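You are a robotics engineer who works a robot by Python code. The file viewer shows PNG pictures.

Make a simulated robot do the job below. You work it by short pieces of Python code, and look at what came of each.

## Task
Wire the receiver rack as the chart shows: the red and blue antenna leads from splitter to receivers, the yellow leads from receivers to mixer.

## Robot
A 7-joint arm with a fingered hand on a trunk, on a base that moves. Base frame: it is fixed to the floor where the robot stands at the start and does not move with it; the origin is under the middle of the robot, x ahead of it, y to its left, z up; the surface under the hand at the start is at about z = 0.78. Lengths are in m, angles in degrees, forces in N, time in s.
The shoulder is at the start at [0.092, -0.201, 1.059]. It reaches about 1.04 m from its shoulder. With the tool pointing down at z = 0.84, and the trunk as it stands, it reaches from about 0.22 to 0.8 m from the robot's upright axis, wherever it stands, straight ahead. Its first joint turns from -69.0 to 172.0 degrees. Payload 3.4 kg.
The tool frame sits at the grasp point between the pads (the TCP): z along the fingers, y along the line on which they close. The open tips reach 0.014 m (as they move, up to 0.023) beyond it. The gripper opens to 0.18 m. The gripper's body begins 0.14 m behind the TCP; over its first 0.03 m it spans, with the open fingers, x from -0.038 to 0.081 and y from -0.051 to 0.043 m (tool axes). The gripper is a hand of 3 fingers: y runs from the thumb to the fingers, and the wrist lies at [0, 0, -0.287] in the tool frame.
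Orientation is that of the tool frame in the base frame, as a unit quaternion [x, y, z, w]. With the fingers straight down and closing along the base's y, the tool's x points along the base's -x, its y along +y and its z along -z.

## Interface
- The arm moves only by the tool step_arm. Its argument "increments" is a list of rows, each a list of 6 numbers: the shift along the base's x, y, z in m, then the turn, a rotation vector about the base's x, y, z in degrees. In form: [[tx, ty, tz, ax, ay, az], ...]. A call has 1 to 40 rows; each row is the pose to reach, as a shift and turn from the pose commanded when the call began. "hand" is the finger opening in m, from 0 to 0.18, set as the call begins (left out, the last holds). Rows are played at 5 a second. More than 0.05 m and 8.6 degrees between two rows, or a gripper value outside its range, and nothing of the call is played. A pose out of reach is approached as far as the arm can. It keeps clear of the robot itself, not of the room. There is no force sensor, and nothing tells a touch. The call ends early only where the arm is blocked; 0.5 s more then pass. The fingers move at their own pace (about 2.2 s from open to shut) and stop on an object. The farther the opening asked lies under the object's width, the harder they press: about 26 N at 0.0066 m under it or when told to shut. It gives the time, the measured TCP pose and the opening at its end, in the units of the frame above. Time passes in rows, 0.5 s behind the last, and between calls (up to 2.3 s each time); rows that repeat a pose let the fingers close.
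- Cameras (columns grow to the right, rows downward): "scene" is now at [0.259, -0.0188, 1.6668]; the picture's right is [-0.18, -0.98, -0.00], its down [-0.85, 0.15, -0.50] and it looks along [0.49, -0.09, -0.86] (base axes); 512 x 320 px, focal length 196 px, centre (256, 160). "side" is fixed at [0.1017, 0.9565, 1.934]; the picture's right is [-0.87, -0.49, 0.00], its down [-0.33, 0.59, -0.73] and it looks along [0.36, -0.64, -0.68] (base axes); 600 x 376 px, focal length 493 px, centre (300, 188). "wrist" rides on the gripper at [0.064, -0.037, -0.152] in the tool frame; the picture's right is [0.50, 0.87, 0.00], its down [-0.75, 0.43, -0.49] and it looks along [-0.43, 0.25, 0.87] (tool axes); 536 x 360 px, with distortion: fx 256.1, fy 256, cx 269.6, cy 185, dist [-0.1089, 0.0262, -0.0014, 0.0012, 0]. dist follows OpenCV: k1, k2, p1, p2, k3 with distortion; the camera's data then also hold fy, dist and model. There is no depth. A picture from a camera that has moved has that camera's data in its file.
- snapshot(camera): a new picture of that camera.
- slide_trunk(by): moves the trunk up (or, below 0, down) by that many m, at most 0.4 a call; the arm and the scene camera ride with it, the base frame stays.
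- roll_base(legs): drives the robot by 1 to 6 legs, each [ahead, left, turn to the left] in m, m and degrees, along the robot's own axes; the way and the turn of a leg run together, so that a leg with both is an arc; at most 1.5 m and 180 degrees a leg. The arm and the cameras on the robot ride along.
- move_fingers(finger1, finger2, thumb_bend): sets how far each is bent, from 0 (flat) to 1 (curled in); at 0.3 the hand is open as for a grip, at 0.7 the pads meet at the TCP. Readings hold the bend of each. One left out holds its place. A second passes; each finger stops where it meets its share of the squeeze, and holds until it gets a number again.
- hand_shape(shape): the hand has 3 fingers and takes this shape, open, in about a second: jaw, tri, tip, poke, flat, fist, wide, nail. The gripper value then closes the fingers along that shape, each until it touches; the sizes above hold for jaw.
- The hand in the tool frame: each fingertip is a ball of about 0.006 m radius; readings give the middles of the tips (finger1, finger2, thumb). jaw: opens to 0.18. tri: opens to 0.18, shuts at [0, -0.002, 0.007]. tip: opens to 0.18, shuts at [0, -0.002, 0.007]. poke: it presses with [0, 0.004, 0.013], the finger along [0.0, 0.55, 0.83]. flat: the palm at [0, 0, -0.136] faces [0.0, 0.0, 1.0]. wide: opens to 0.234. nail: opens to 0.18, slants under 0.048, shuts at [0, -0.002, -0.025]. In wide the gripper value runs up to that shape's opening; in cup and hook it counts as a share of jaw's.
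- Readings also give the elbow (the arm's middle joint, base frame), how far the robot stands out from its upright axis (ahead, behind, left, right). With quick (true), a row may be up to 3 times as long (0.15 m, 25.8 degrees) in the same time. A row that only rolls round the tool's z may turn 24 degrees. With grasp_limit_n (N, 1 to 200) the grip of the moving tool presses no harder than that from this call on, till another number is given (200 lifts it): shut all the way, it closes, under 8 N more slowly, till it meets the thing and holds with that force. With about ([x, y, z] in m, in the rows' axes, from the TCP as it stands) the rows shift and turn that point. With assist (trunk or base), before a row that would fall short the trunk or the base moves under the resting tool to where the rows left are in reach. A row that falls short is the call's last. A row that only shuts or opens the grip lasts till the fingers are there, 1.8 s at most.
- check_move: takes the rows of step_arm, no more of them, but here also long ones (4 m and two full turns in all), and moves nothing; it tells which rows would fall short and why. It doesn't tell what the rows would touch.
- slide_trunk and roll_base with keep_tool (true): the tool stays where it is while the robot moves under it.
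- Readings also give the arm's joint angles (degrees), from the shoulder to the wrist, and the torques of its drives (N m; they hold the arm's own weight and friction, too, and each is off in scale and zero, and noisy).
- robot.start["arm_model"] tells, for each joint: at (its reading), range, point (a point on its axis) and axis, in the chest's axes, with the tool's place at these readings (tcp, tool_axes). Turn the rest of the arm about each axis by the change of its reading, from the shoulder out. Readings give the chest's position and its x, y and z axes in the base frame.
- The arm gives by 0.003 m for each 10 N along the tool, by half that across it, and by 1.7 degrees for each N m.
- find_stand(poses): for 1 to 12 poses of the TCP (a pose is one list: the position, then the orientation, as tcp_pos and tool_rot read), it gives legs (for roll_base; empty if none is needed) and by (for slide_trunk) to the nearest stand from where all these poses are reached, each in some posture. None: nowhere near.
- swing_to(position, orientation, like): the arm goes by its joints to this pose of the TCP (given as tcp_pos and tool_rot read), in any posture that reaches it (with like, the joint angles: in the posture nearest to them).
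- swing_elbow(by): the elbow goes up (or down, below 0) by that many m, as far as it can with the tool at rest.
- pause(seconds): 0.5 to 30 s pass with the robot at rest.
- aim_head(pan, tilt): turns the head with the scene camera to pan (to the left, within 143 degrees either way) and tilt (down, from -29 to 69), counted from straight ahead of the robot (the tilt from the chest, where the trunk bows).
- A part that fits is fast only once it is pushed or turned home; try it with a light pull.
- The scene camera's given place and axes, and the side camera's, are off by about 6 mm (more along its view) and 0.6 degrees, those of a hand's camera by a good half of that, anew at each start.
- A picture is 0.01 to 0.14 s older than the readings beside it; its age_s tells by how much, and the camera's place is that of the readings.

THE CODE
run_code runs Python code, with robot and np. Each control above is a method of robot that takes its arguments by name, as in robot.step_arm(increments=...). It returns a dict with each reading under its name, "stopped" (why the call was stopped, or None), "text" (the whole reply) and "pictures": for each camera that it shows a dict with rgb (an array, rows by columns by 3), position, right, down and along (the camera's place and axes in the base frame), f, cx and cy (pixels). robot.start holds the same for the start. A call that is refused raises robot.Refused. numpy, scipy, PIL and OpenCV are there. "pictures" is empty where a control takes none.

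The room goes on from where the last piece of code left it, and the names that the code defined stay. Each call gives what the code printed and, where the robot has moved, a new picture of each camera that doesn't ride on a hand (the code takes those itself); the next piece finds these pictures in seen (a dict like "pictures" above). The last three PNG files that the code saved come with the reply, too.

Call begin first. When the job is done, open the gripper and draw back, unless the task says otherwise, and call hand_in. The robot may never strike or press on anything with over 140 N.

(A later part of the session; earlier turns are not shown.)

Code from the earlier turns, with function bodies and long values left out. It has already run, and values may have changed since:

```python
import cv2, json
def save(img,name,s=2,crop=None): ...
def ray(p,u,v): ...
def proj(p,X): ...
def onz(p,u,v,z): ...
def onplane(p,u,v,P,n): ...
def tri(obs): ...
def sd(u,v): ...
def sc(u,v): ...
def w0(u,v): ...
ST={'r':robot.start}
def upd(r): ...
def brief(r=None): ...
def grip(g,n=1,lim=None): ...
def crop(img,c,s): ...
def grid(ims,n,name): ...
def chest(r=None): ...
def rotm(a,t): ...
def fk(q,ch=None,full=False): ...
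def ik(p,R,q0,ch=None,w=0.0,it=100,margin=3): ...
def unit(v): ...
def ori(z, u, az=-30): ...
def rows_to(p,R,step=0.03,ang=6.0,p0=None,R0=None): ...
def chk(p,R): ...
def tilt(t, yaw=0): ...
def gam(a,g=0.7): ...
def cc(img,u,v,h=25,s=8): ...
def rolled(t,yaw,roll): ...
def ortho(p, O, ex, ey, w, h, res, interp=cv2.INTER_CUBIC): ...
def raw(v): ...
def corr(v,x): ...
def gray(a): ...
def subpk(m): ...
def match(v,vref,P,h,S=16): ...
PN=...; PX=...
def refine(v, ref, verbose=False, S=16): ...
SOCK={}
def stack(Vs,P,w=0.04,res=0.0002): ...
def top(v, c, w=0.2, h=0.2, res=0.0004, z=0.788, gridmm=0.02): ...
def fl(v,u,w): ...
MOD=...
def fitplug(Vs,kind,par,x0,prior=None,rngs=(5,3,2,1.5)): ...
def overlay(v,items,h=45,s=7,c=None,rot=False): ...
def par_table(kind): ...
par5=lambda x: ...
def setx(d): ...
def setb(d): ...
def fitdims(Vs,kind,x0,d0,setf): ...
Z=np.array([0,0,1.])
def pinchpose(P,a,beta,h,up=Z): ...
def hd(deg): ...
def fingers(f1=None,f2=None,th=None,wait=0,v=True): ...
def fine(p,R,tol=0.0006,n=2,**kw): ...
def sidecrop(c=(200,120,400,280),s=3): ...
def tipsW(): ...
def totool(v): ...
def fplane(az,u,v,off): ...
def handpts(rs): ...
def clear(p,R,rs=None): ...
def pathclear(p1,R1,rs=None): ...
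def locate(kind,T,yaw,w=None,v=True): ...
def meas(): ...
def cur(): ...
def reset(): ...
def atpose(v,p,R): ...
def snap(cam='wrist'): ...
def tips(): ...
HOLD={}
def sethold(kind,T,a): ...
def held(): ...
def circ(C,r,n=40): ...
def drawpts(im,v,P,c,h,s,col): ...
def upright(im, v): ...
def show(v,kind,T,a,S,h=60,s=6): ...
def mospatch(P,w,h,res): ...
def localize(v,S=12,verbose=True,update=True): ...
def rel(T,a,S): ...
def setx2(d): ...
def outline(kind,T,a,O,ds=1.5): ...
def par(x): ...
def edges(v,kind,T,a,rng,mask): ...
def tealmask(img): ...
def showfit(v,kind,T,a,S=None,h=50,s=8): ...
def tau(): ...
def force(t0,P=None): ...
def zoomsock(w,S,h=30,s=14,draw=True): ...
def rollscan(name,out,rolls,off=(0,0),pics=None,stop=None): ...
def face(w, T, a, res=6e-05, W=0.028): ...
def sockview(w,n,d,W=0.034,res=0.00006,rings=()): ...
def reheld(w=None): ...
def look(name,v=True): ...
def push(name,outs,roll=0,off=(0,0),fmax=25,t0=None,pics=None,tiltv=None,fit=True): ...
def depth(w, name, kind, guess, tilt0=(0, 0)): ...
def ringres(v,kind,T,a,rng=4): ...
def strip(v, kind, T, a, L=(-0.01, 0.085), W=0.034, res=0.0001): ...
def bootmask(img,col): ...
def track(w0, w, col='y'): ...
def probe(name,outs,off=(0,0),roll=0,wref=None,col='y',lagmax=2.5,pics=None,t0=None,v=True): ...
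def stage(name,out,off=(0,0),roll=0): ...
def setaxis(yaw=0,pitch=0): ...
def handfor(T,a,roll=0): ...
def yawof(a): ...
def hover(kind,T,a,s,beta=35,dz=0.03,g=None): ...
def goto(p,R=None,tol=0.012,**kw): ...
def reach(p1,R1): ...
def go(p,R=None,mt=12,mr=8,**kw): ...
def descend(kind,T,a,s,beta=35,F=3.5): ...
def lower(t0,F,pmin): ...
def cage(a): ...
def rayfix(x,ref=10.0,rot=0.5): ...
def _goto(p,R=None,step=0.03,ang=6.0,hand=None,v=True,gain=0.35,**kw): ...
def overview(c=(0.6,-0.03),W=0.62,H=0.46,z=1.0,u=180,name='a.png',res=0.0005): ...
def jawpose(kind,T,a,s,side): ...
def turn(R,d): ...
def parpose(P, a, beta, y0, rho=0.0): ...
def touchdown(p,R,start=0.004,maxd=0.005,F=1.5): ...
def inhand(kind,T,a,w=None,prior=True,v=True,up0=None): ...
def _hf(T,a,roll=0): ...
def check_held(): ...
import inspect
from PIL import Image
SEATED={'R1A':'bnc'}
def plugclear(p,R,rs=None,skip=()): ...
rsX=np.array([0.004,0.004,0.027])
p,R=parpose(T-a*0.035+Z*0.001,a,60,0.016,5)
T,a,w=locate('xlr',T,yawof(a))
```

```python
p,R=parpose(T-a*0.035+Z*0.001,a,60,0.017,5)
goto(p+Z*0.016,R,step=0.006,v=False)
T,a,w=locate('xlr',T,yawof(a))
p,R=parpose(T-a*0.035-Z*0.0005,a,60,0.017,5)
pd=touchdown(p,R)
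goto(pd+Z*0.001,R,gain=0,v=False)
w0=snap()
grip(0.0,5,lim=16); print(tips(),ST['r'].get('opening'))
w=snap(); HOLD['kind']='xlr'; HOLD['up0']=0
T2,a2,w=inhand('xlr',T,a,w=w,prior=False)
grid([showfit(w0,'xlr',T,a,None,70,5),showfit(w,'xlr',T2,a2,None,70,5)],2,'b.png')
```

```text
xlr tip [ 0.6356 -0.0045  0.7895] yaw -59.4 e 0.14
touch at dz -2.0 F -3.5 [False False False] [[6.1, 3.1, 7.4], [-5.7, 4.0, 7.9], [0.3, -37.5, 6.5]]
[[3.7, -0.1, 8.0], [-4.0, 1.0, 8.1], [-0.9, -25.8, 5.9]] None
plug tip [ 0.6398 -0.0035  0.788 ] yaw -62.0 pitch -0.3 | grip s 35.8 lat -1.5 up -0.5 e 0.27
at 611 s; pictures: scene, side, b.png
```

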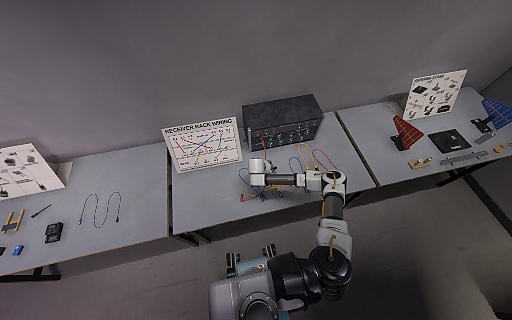

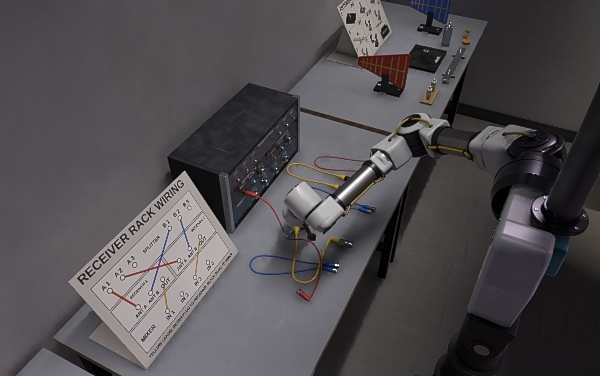

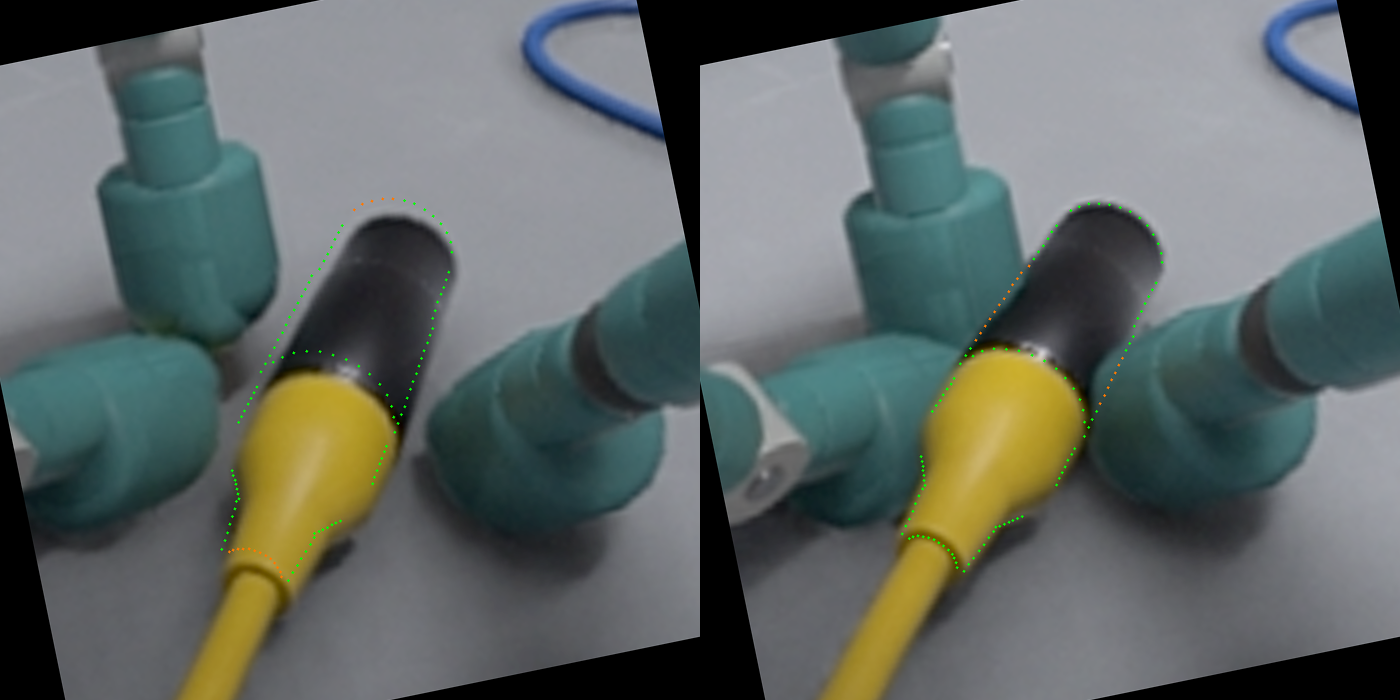

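```python
T2,a2,w=inhand('xlr',T2,a2,w=w); sethold('xlr',T2,a2); HOLD['u']=cur()[1].inv().apply(Z)
p,R=cur(); goto(p+Z*0.02,R,step=0.006,v=False); print(tips())
T,a=held()
p,R=handfor([0.67,-0.015,0.83],hd(-30)); go(p,R,step=0.012,ang=5,v=False)
p,R=handfor(SOCK['IN1']-PN*0.06,PN); print(plugclear(p,R)); go(p,R,step=0.012,ang=5,v=False); print(tips())
w=stage('IN1',30)
T,a,w=look('IN1')
Image.fromarray(showfit(w,'xlr',T,a,SOCK['IN1'],70,6)).save('b.png')
```

```text
plug tip [ 0.6394 -0.003   0.7883] yaw -61.9 pitch -0.5 | grip s 35.2 lat -1.4 up -0.1 e 0.26
[[3.7, -0.1, 8.0], [-4.0, 1.0, 8.1], [-0.9, -25.8, 5.9]]
{'R1A': (np.float64(44.1), 15)}
[[3.7, -0.1, 8.0], [-4.0, 1.0, 8.1], [-0.9, -25.8, 5.9]]
plug tip [ 0.7643 -0.0015  0.8252] yaw 1.6 pitch -2.0 | grip s 34.3 lat -1.0 up 0.3 e 0.29
   IN1 out 30.7 right 2.1 up -0.6 | yaw -1.0 pitch -2.0 | hold [-29.7 -13.8  25. ] [-0.845 -0.062  0.531]
at 617 s; pictures: scene, side, b.png
```

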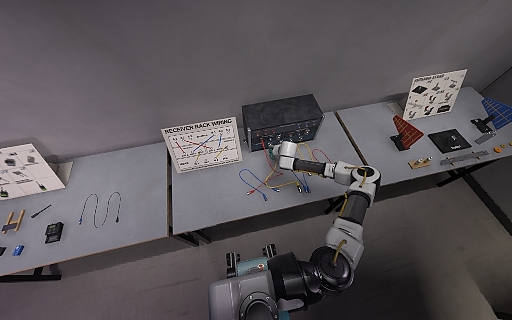

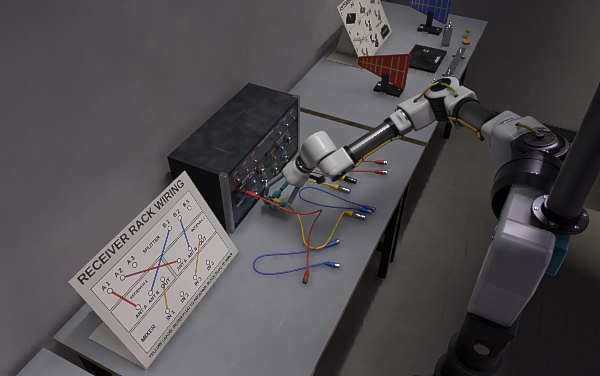

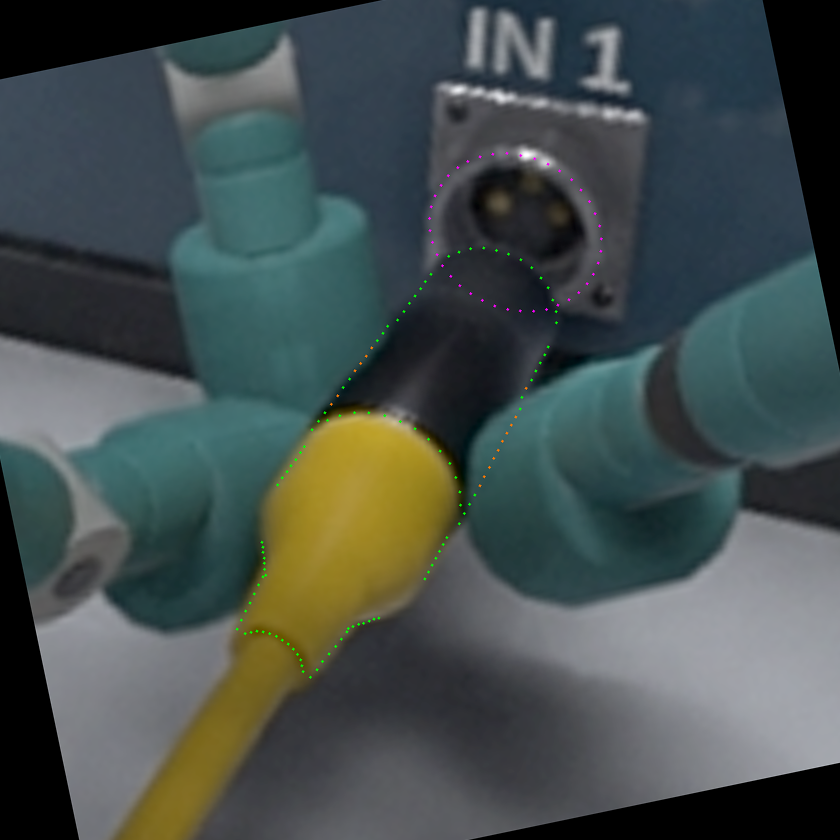

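```python
w=stage('IN1',16); T,a,w=look('IN1')
wref=stage('IN1',14); T,a,w=look('IN1')
wref=stage('IN1',14)
pp=[wref]; t0=tau()
log=probe('IN1',[12,10,8,6,4,2,0],wref=wref,col='y',pics=pp,lagmax=8,t0=t0)
def strip(pp,n=4,s=4): grid([cv2.resize(x['rgb'][125:225,185:295],None,fx=s,fy=s,interpolation=cv2.INTER_CUBIC) for x in pp],n,'a.png')
strip(pp); print(tips())
```

```text
plug tip [0.78   0.0015 0.826 ] yaw 2.6 pitch 0.5 | grip s 34.6 lat -0.8 up 0.5 e 0.32
   IN1 out 14.9 right -0.3 up 0.2 | yaw -0.1 pitch 0.5 | hold [-30.2 -14.1  24.8] [-0.85  -0.068  0.523]
plug tip [0.7801 0.0016 0.8263] yaw 2.5 pitch 0.3 | grip s 34.6 lat -0.9 up 0.5 e 0.36
   IN1 out 14.8 right -0.4 up 0.5 | yaw -0.1 pitch 0.3 | hold [-30.2 -14.1  24.8] [-0.85  -0.069  0.522]
cmd 12.0 F [ 0.4  0.1 -0.3] hand [11.2 -0.4 -0.4] slip [-0.  0.] plug-out 11.2 
cmd 10.0 F [ 1.4  0.  -0.6] hand [ 9.9 -0.3 -0.2] slip [0. 0.] plug-out 10.0 
cmd 8.0 F [ 3.7 -0.2 -0.5] hand [ 9.   0.3 -0.9] slip [ 1.2 -0.2] plug-out 10.2 
cmd 6.0 F [ 6.9 -0.5 -0.6] hand [ 8.3  0.5 -1.2] slip [ 1.8 -0.2] plug-out 10.1 
cmd 4.0 F [10.  -0.4 -0.8] hand [ 7.3  0.7 -1.2] slip [ 2.2 -0.5] plug-out 9.4 
cmd 2.0 F [13.9 -1.4 -2.4] hand [ 6.6  0.8 -1.5] slip [ 3.  -0.4] plug-out 9.6 
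cmd 0.0 F [16.1 -2.1 -1.7] hand [ 4.9  2.1 -2.1] slip [ 4.1 -1.7] plug-out 9.0 
[[6.7, -1.6, 9.0], [1.2, 0.9, 6.9], [0.8, -24.3, 6.4]]
at 624 s; pictures: scene, side, a.png
```

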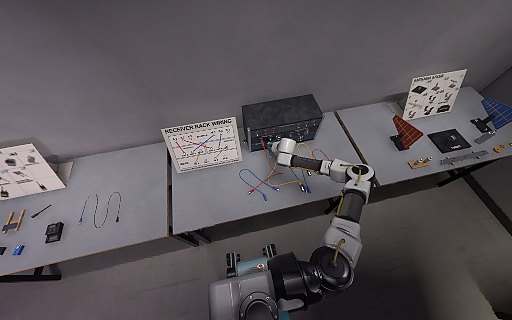

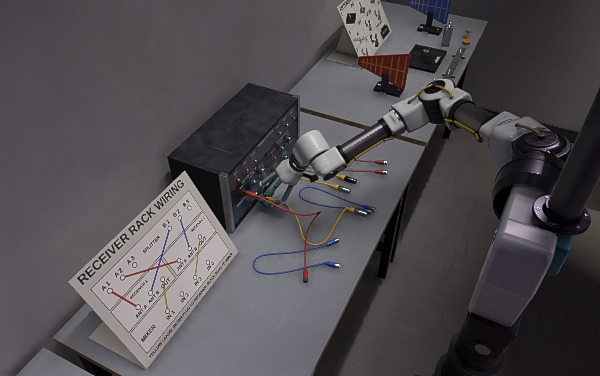

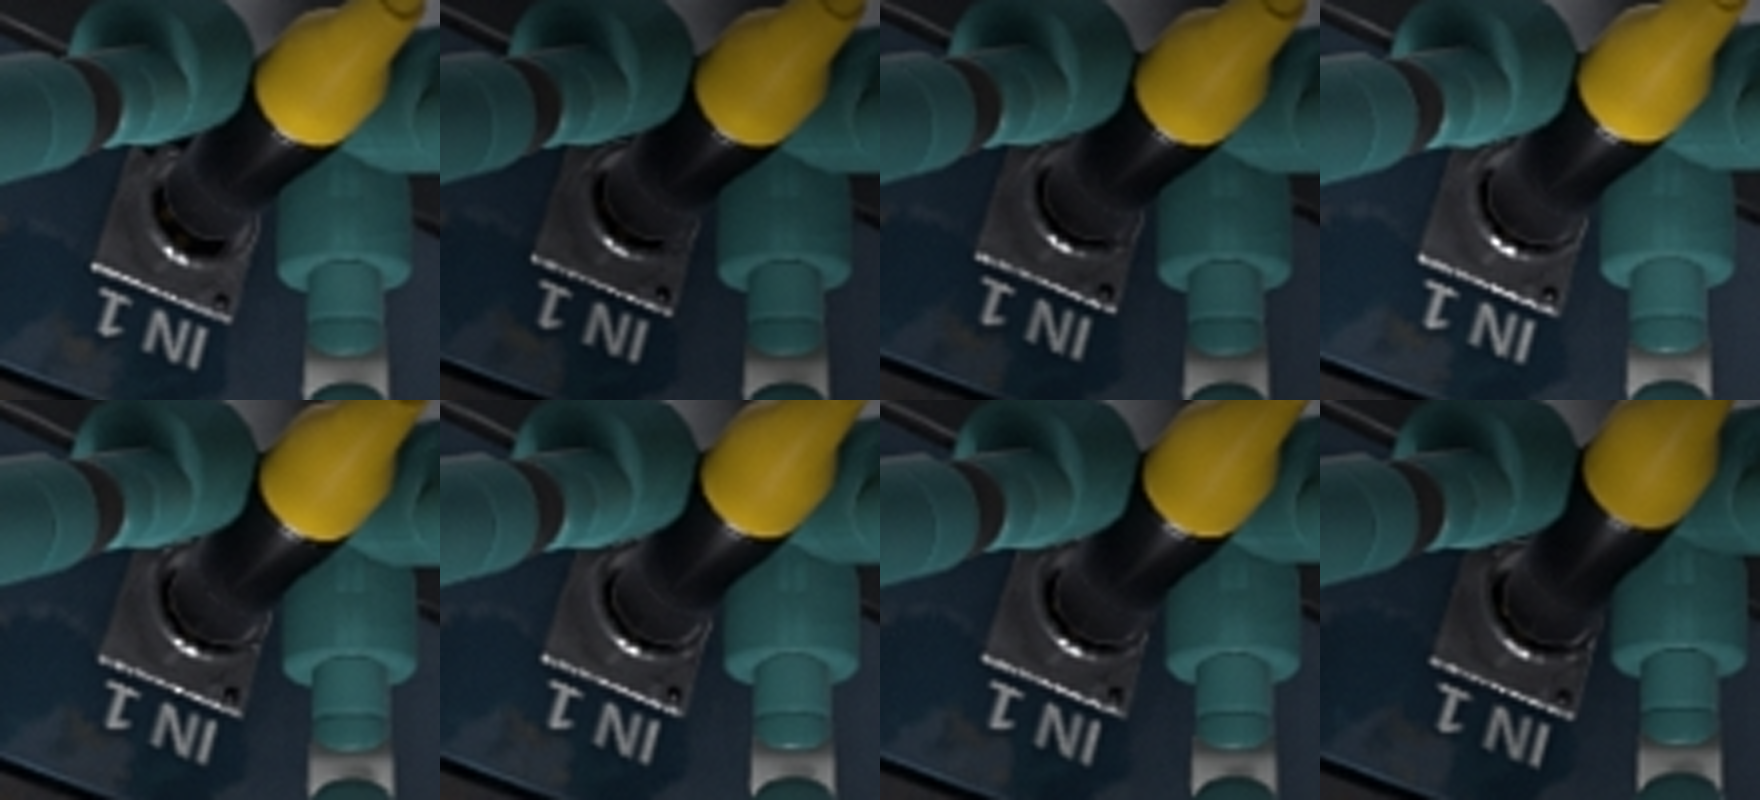

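```python
w16=pp[-1]
log=probe('IN1',[4,8,12],wref=wref,col='y',lagmax=20,t0=t0); print(tips())
T,a,w=look('IN1')
ims=[upright(overlay(x,[],36,11,c=proj(x,SOCK['IN1']-PN*0.012)),x) for x in (pp[2],pp[5],pp[7],w)]
grid([gam(i,0.6) for i in ims],2,'a.png')
```

```text
cmd 4.0 F [ 6.2 -2.5  1.5] hand [ 5.3  2.  -1.9] slip [ 3.7 -2.1] plug-out 9.0 
cmd 8.0 F [-1.1 -0.1  0.8] hand [ 7.2 -0.3 -0.2] slip [ 1.7 -2.4] plug-out 9.0 
cmd 12.0 F [-1.5  0.1  0.9] hand [11.4 -0.5 -0.1] slip [ 1.8 -2.4] plug-out 13.1 
[[6.7, -1.6, 9.0], [0.9, 1.7, 7.1], [0.8, -24.3, 6.4]]
plug tip [0.7808 0.0073 0.826 ] yaw 10.9 pitch 1.6 | grip s 34.9 lat -0.7 up 1.4 e 0.27
   IN1 out 13.9 right -6.0 up 0.2 | yaw 8.3 pitch 1.6 | hold [-28.3  -8.4  23.8] [-0.857  0.08   0.509]
at 627 s; pictures: scene, side, a.png
```

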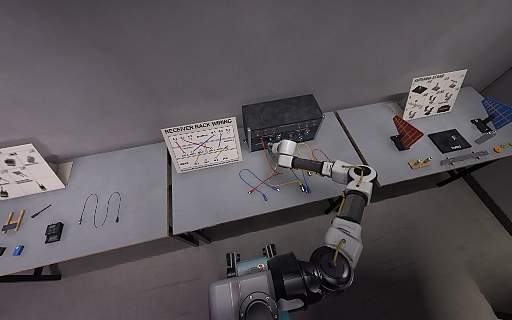

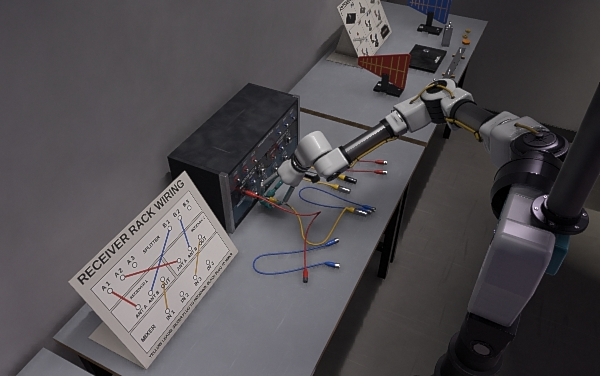

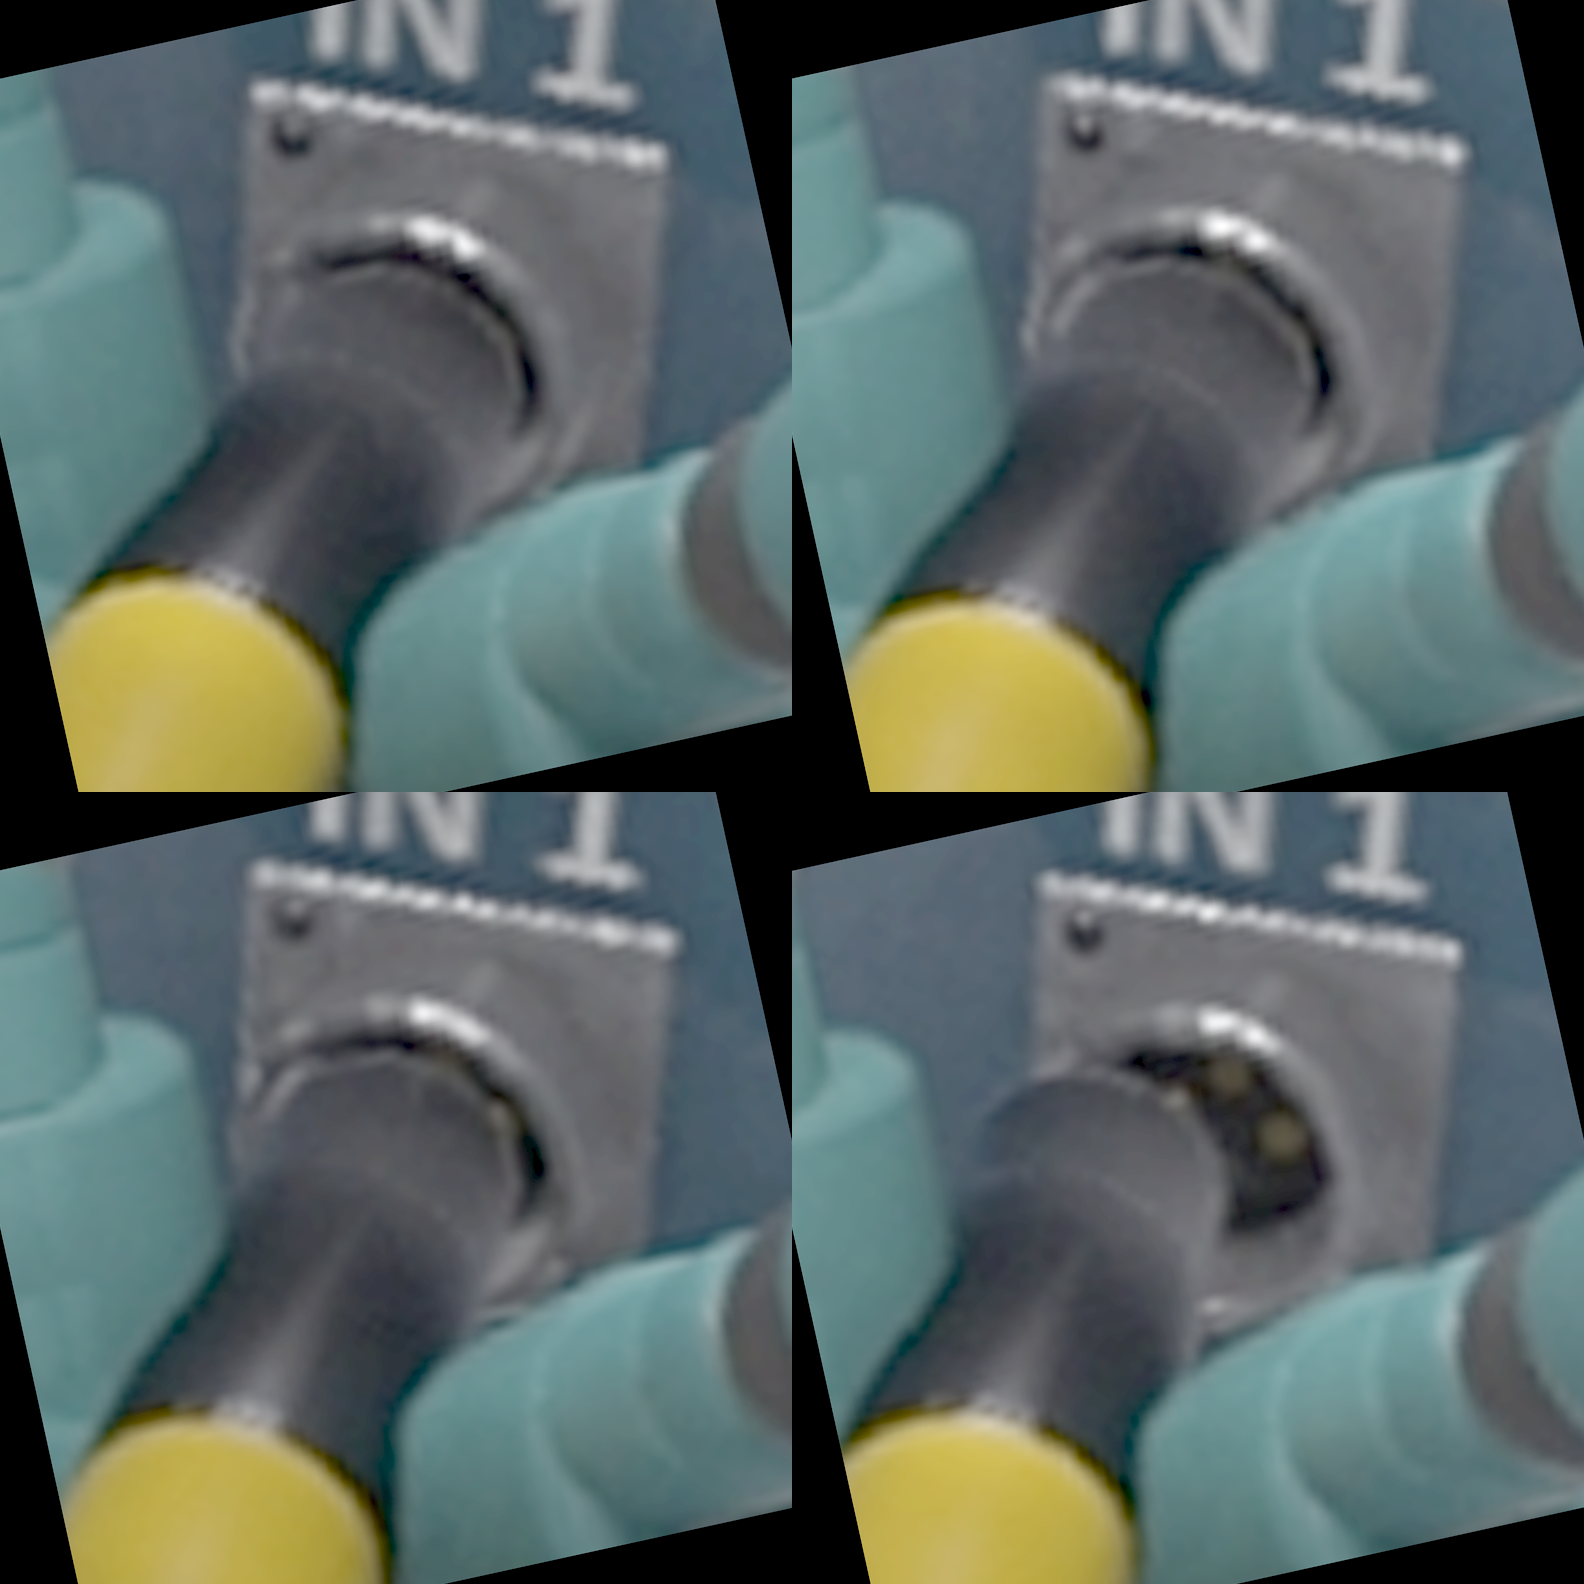

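```python
w=stage('IN1',16); T,a,w=look('IN1')
for roll in range(-90,101,10):
    p,R=handfor(SOCK['IN1']-PN*0.004,PN,roll); q,e=ik(p,R,ST['r']['joint angles'])
    print(roll,clear(p,R),plugclear(p,R),q.round(0),round(e,4))
```

```text
plug tip [0.7786 0.0007 0.8271] yaw 2.9 pitch 1.1 | grip s 34.9 lat -0.8 up 1.6 e 0.33
   IN1 out 16.3 right 0.4 up 1.3 | yaw 0.3 pitch 1.1 | hold [-28.5  -8.1  23.2] [-0.864  0.086  0.495]
-90 {'table': (np.float64(-25.5), 36), 'rack': (np.float64(16.9), 13), 'chart': np.float64(49.2)} {'R1A': (np.float64(19.8), 27)} [  54.  -10. -144.   18.   40.  -86.  -33.] 0.044
-80 {'table': (np.float64(7.2), 6), 'rack': (np.float64(16.9), 13), 'chart': np.float64(60.7)} {'R1A': (np.float64(20.3), 27)} [  63.    0. -133.   44.   30.  -93.  -27.] 0.0001
-70 {'table': (np.float64(14.3), 2), 'rack': (np.float64(16.9), 13), 'chart': np.float64(74.5)} {'R1A': (np.float64(25.0), 28)} [  68.    7. -127.   58.   30.  -92.  -23.] 0.0
-60 {'table': (np.float64(16.1), 2), 'rack': (np.float64(16.9), 13), 'chart': np.float64(89.9)} {'R1A': (np.float64(32.4), 29)} [  71.   13. -122.   67.   31.  -90.  -20.] 0.0001
-50 {'table': (np.float64(18.5), 2), 'rack': (np.float64(16.9), 13), 'chart': np.float64(106.7)} {'R1A': (np.float64(21.8), 17)} [  73.   19. -118.   75.   32.  -85.  -18.] 0.0
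-40 {'table': (np.float64(21.3), 2), 'rack': (np.float64(16.9), 13), 'chart': np.float64(121.5)} {'R1A': (np.float64(6.7), 17)} [  75.   25. -114.   81.   33.  -80.  -17.] 0.0
-30 {'table': (np.float64(24.6), 2), 'rack': (np.float64(16.9), 13), 'chart': np.float64(133.0)} {'R1A': (np.float64(-6.6), 17)} [  75.   30. -111.   86.   36.  -73.  -16.] 0.0
-20 {'table': (np.float64(27.7), 1), 'rack': (np.float64(16.9), 13), 'chart': np.float64(146.3)} {'R1A': (np.float64(-4.2), 16)} [  76.   36. -108.   89.   39.  -65.  -16.] 0.0
-10 {'table': (np.float64(30.9), 1), 'rack': (np.float64(16.9), 13), 'chart': np.float64(160.9)} {'R1A': (np.float64(6.9), 16)} [  75.   40. -105.   90.   43.  -57.  -18.] 0.0001
0 {'table': (np.float64(34.3), 1), 'rack': (np.float64(16.9), 13), 'chart': np.float64(175.0)} {'R1A': (np.float64(20.2), 16)} [  75.   45. -103.   91.   49.  -48.  -21.] 0.0
10 {'table': (np.float64(34.1), 23), 'rack': (np.float64(16.9), 13), 'chart': np.float64(175.8)} {'R1A': (np.float64(30.9), 15)} [  74.   48. -101.   90.   59.  -39.  -26.] 0.0
20 {'table': (np.float64(30.6), 23), 'rack': (np.float64(16.9), 13), 'chart': np.float64(177.2)} {'R1A': (np.float64(40.9), 14)} [  74.   50. -101.   87.   74.  -30.  -37.] 0.0
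30 {'table': (np.float64(27.2), 23), 'rack': (np.float64(16.9), 13), 'chart': np.float64(179.2)} {'R1A': (np.float64(48.2), 14)} [ 73.  51. -97.  82.  98. -27. -56.] 0.0001
40 {'table': (np.float64(23.5), 24), 'rack': (np.float64(16.9), 13), 'chart': np.float64(181.8)} {'R1A': (np.float64(47.5), 2)} [ 66.  50. -85.  74. 119. -32. -77.] 0.0
50 {'table': (np.float64(19.7), 24), 'rack': (np.float64(16.9), 13), 'chart': np.float64(184.5)} {'R1A': (np.float64(47.6), 2)} [ 59.  48. -72.  63. 132. -42. -92.] 0.0
60 {'table': (np.float64(16.3), 24), 'rack': (np.float64(16.9), 13), 'chart': np.float64(187.2)} {'R1A': (np.float64(48.6), 2)} [  54.   43.  -62.   50.  140.  -53. -101.] 0.0
70 {'table': (np.float64(11.2), 28), 'rack': (np.float64(16.9), 13), 'chart': np.float64(190.3)} {'R1A': (np.float64(50.4), 2)} [  55.   33.  -52.   27.  143.  -69. -109.] 0.0001
80 {'table': (np.float64(-2.0), 28), 'rack': (np.float64(16.9), 13), 'chart': np.float64(193.5)} {'R1A': (np.float64(52.9), 2)} [  47.   22.   11.   25.   90.  -86. -103.] 0.0209
90 {'table': (np.float64(-24.5), 37), 'rack': (np.float64(16.9), 13), 'chart': np.float64(196.9)} {'R1A': (np.float64(55.8), 1)} [  44.   20.   21.   26.   91.  -91. -100.] 0.0442
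100 {'table': (np.float64(-77.0), 37), 'rack': (np.float64(16.9), 13), 'chart': np.float64(194.8)} {'R1A': (np.float64(58.5), 1)} [ 41.  18.  31.  27.  91. -95. -97.] 0.0652
at 628 s; pictures: scene, side
```

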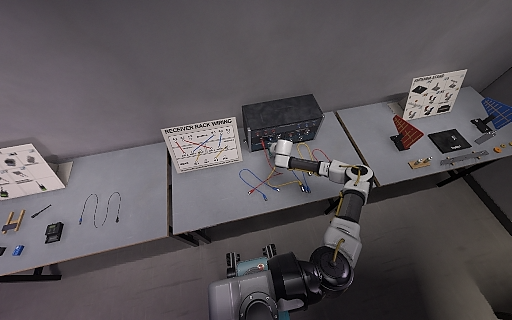

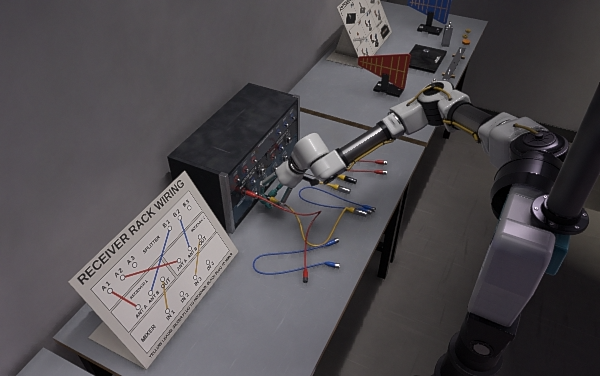

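```python
def center(name,out=13.5,off=(0,0),roll=0,n=2,fit=True,v=False):
    w=stage(name,out,off,roll)
    for i in range(n):
        if fit and i==0:
            T,a,w=inhand(HOLD['kind'],*held(),w=w,v=v); sethold(HOLD['kind'],T,a)
        w=stage(name,out,off,roll)
        d=w['tcp']+w['R'].apply(HOLD['T'])-SOCK[name]
        if np.hypot(d@PX*1000-off[0],d[2]*1000-off[1])<0.35: break
    return w
def peck(name,off=(0,0),roll=0,outs=(10,7.5,5.5),col='y',pics=None,fit=True):
    wref=center(name,13.5,off,roll,fit=fit); t0=tau(); S0=SOCK[name]; S=S0+PX*off[0]/1000+Z*off[1]/1000; s=''
    for o in outs:
        p,R=handfor(S-PN*o/1000,PN,roll); r=goto(p,R,step=0.004,v=False,gain=0.0)
        F=force(t0,held()[0]); w=localize(snap(),update=False,verbose=False,S=20)
        d=w['tcp']+w['R'].apply(HOLD['T'])-S0; sl=track(wref,w,col); out=-d@PN*1000+sl[0]
        s+=' | F %.1f out %.1f (%.1f,%.1f)'%(F[0],out,d@PX*1000,d[2]*1000)
    print('roll',roll,'off',off,s,'hold',(HOLD['T']*1000).round(1))
    if pics is not None: pics.append(w)
    return out,wref,t0
pp=[]
for roll in [10,20,30,40,50]:
    out,wref,t0=peck('IN1',(0,0),roll,pics=pp)
    if out<8.3: break
    p,R=handfor(SOCK['IN1']-PN*0.0135,PN,roll); goto(p,R,step=0.004,v=False,gain=0)
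def closeups(pp,name,n=3,h=30,s=9): grid([gam(upright(overlay(x,[],h,s,c=proj(x,SOCK[name]-PN*0.012)),x),0.6) for x in pp],n,'a.png')
closeups(pp,'IN1'); print(tips())
```

```text
roll 10 off (0, 0)  | F 0.8 out 10.1 (0.4,0.3) | F 4.0 out 9.4 (0.2,-0.3) | F 4.4 out 8.9 (0.1,-1.0) hold [-28.9  -8.1  23.5]
roll 20 off (0, 0)  | F -0.1 out 10.5 (-0.1,-0.0) | F 0.0 out 7.9 (-0.1,-0.4) | F 1.6 out 6.7 (-0.2,0.1) hold [-31.9  -7.4  21.6]
[[6.7, -1.6, 9.0], [1.6, 1.6, 6.9], [0.8, -24.3, 6.4]]
at 637 s; pictures: scene, side, a.png
```

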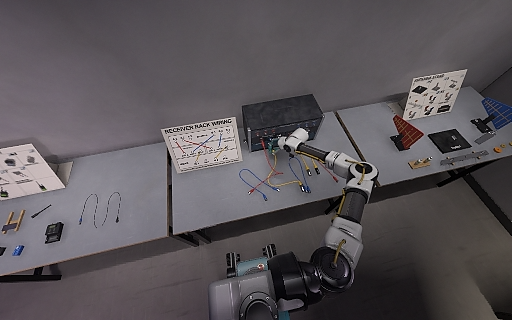

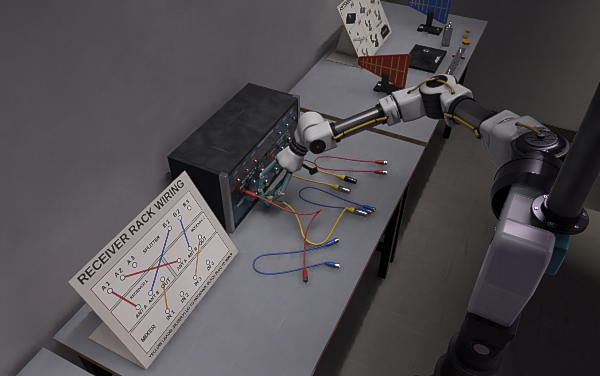

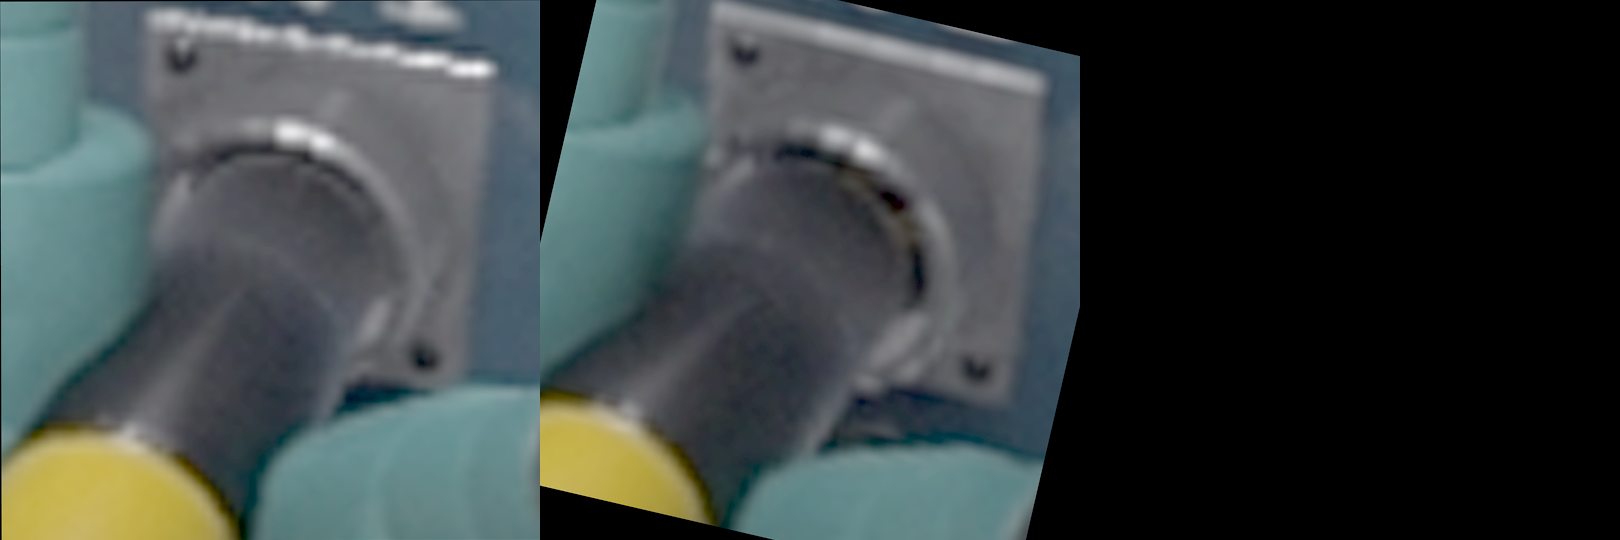

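```python
p,R=handfor(SOCK['IN1']-PN*0.016,PN,20); goto(p,R,step=0.004,v=False,gain=0)
HOLD['T']=np.array([-28.7,-8.1,23.4])/1000; HOLD['a']=unit(np.array([-0.864,0.086,0.495]))
res=[]; ims=[]
for o,roll in [(45,10),(75,10),(60,0)]:
    w=stage('IN1',o,(0,0),roll)
    T,a,w=inhand('xlr',*held(),w=w,v=True)
    res.append(np.r_[w['R'].inv().apply(T-w['tcp'])*1000,w['R'].inv().apply(a)]); print(res[-1].round(3))
    ims.append(gam(showfit(w,'xlr',T,a,None,50,6),0.7))
grid(ims,3,'a.png')
```

```text
Traceback (most recent call last):
  File "code103", line 5, in <module>
    w=stage('IN1',o,(0,0),roll)
  File "code60", line 28, in stage
    p,R=handfor(SOCK[name]+PX*off[0]/1000+Z*off[1]/1000-PN*out/1000,PN,roll); go(p,R,step=0.008,ang=4,v=False,mr=3,mt=3); w=localize(snap(),verbose=False)
                                                                                                                            ~~~~~~~~^^^^^^^^^^^^^^^^^^^^^^
  File "code33", line 15, in localize
    Tm=mospatch(Q,2*h*res,24*res,res); I=gray(ortho(v,Q,PX,PY,(2*h+2*S)*res,(24+2*S)*res,res))
  File "code33", line 4, in mospatch
    nx,ny=int(round(w/res)),int(round(h/res))
                    ~^~~~
TypeError: unsupported operand type(s) for /: 'list' and 'list'
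at 640 s; pictures: scene, side
```

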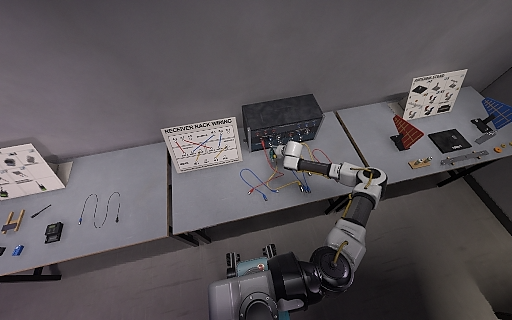

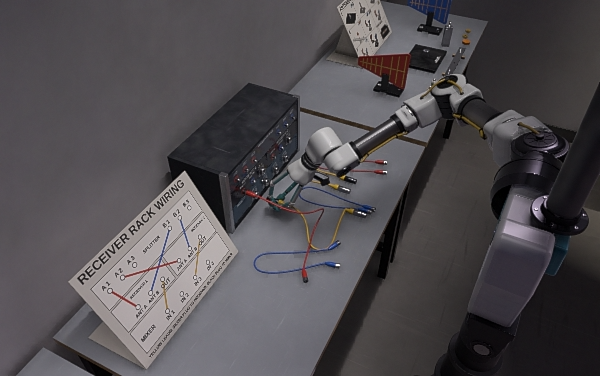

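```python
import linecache
res=0.0005
_src=inspect.getsource(localize).replace("    P=[];U=[]\n","    P=[];U=[];res=0.0005\n"); exec(_src)
fits=[]; ims=[]
for o,roll in [(45,10),(75,10),(60,0)]:
    w=stage('IN1',o,(0,0),roll)
    T,a,w=inhand('xlr',*held(),w=w,v=True)
    fits.append(np.r_[w['R'].inv().apply(T-w['tcp'])*1000,w['R'].inv().apply(a)]); print(fits[-1].round(3))
    ims.append(gam(showfit(w,'xlr',T,a,None,50,6),0.7))
grid(ims,3,'a.png')
```

```text
plug tip [0.7482 0.0006 0.8262] yaw 4.1 pitch -1.2 | grip s 33.3 lat -0.8 up 2.9 e 0.28
[-27.231  -7.562  21.878  -0.851   0.104   0.515]
plug tip [ 0.7188 -0.0005  0.8263] yaw 3.7 pitch -1.0 | grip s 34.4 lat -1.4 up 2.3 e 0.31
[-27.578  -7.359  23.125  -0.85    0.104   0.516]
plug tip [ 0.7336 -0.0002  0.8276] yaw 3.8 pitch 0.5 | grip s 34.7 lat -1.4 up 2.6 e 0.28
[-28.235  -6.929  21.958  -0.865   0.108   0.49 ]
at 644 s; pictures: scene, side, a.png
```

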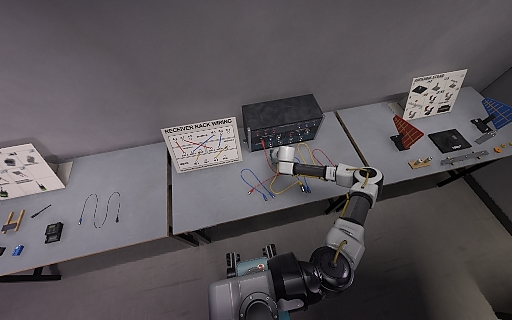

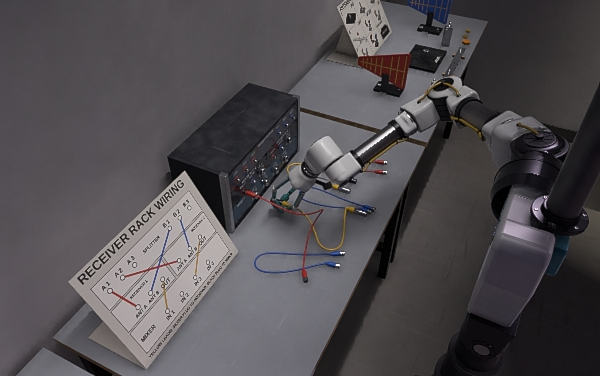

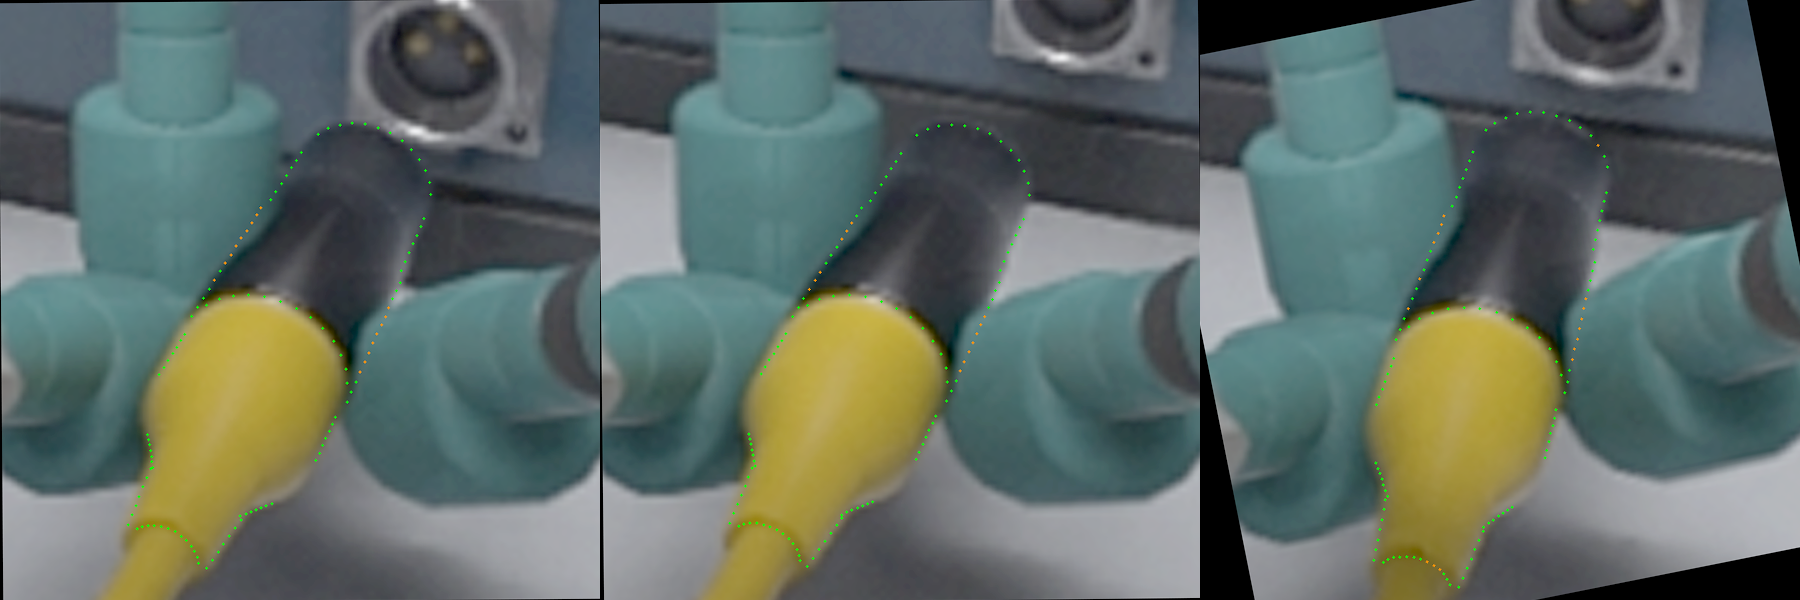

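```python
m=np.mean(fits,0); HOLD['T']=m[:3]/1000; HOLD['a']=unit(m[3:])
pp=[]
for roll in [10,20,30,40,50]:
    out,wref,t0=peck('IN1',(0,0),roll,outs=(10,7.5,5),pics=pp,fit=False)
    if out<8.0: break
    p,R=handfor(SOCK['IN1']-PN*0.0135,PN,roll); goto(p,R,step=0.004,v=False,gain=0)
closeups(pp,'IN1'); print(tips())
```

```text
roll 10 off (0, 0)  | F 1.7 out 10.0 (-0.2,-0.2) | F 3.6 out 10.1 (0.4,-0.4) | F 7.8 out 8.5 (0.5,-1.8) hold [-27.7  -7.3  22.3]
roll 20 off (0, 0)  | F 0.8 out 10.3 (-0.7,0.2) | F 3.6 out 9.6 (0.1,-0.1) | F 6.8 out 9.0 (0.1,-0.7) hold [-27.7  -7.3  22.3]
roll 30 off (0, 0)  | F 1.8 out 9.9 (1.3,0.5) | F 4.0 out 9.2 (0.9,0.2) | F 7.0 out 8.6 (0.6,-0.8) hold [-27.7  -7.3  22.3]
roll 40 off (0, 0)  | F 1.3 out 10.6 (-0.3,0.0) | F 1.0 out 16.6 (-0.6,0.2) | F 0.3 out 14.3 (-0.4,-0.8) hold [-27.7  -7.3  22.3]
roll 50 off (0, 0)  | F -0.7 out 14.2 (0.3,0.2) | F 0.6 out 14.9 (0.1,-0.1) | F -0.3 out 16.6 (0.5,-0.1) hold [-27.7  -7.3  22.3]
[[-26.4, -17.6, -7.1], [20.3, -7.3, -2.4], [0.2, -2.8, 1.0]]
at 671 s; pictures: scene, side, a.png
```

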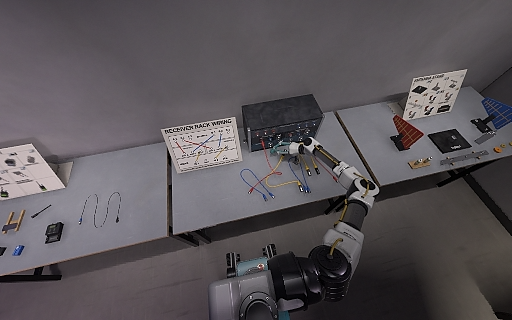

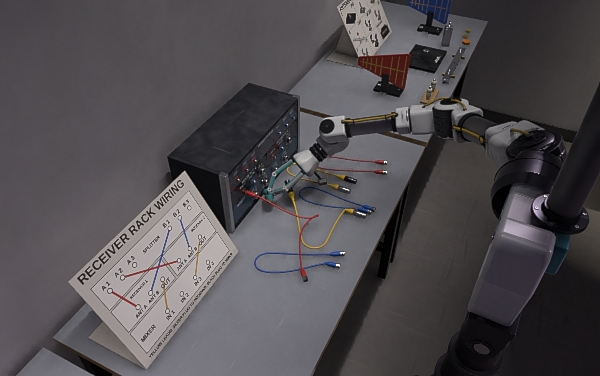

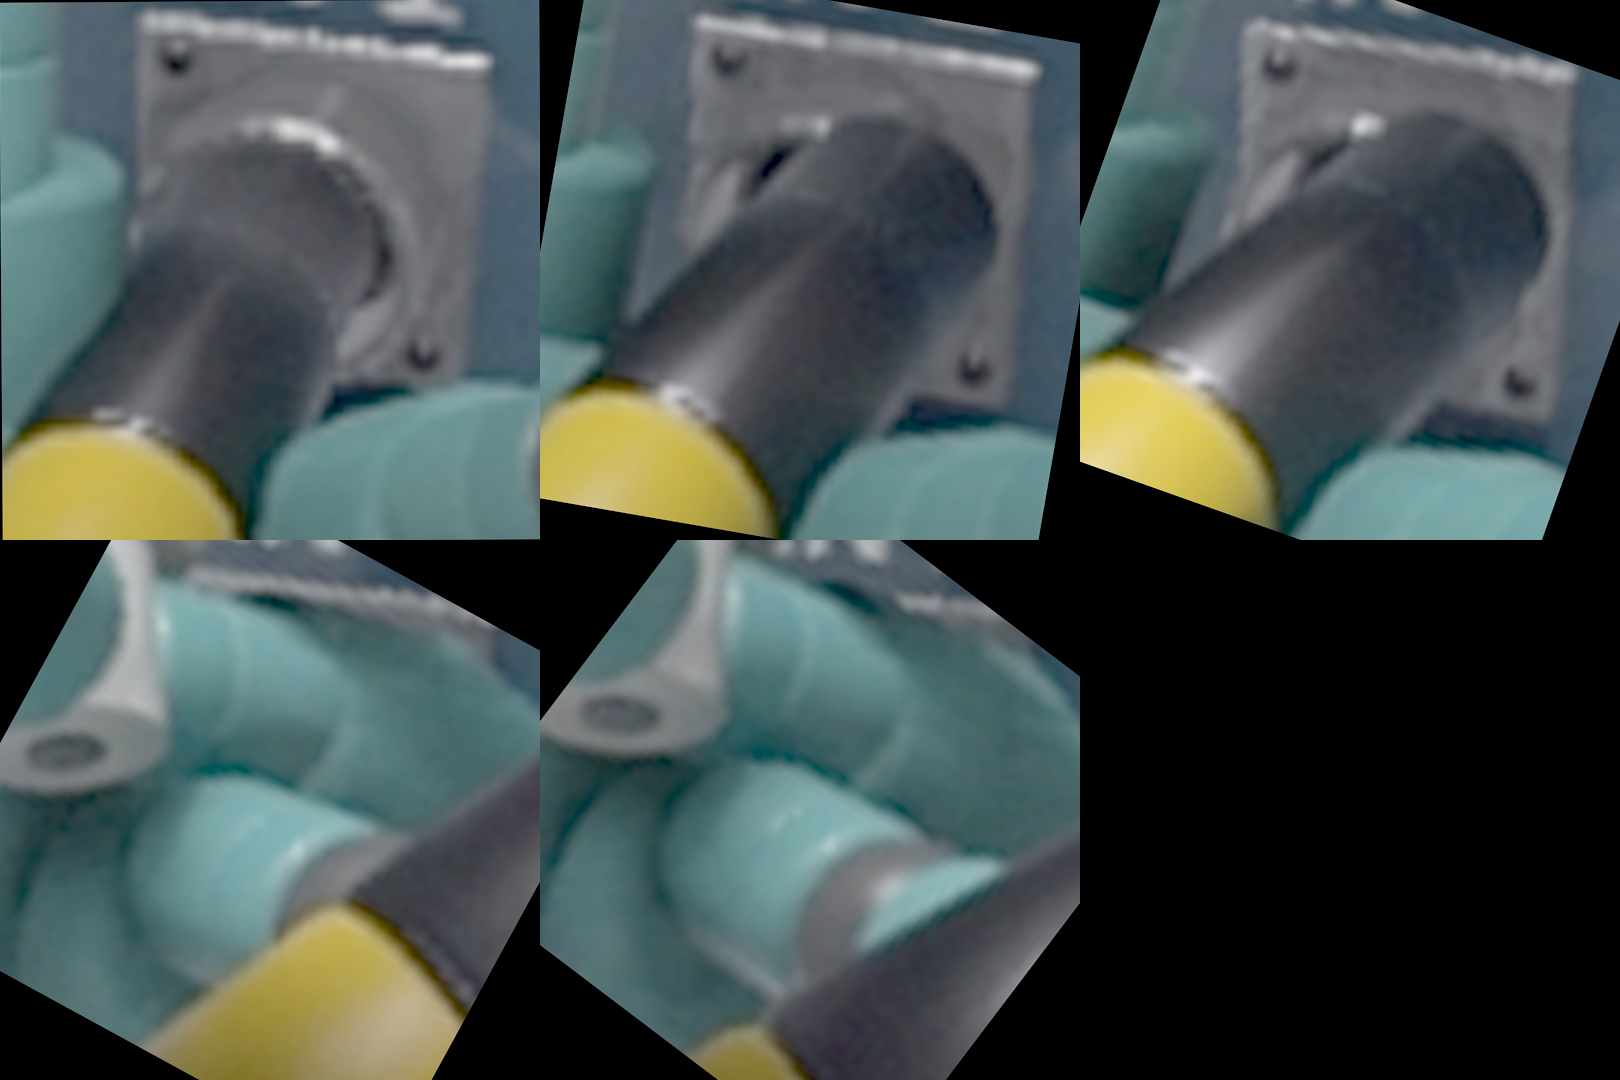

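```python
w=snap(); Image.fromarray(gam(upright(cv2.resize(w['rgb'],None,fx=2,fy=2,interpolation=cv2.INTER_CUBIC),w),0.7)).save('a.png')
Image.fromarray(sidecrop((0.72,0.0,0.83),6)).save('b.png'); print(cur()[0],cur()[1].as_matrix().round(2))
```

```text
Traceback (most recent call last):
  File "code107", line 2, in <module>
    Image.fromarray(sidecrop((0.72,0.0,0.83),6)).save('b.png'); print(cur()[0],cur()[1].as_matrix().round(2))
                    ~~~~~~~~^^^^^^^^^^^^^^^^^^^
  File "code25", line 3, in sidecrop
    def sidecrop(c=(200,120,400,280),s=3): return crop(snap('side')['rgb'],c,s)
                                                  ~~~~^^^^^^^^^^^^^^^^^^^^^^^^^
  File "code4", line 4, in crop
    x0,y0,x1,y1=c; return cv2.resize(img[y0:y1,x0:x1],None,fx=s,fy=s,interpolation=cv2.INTER_CUBIC)
    ^^^^^^^^^^^
ValueError: not enough values to unpack (expected 4, got 3)
at 671 s; pictures: a.png
```

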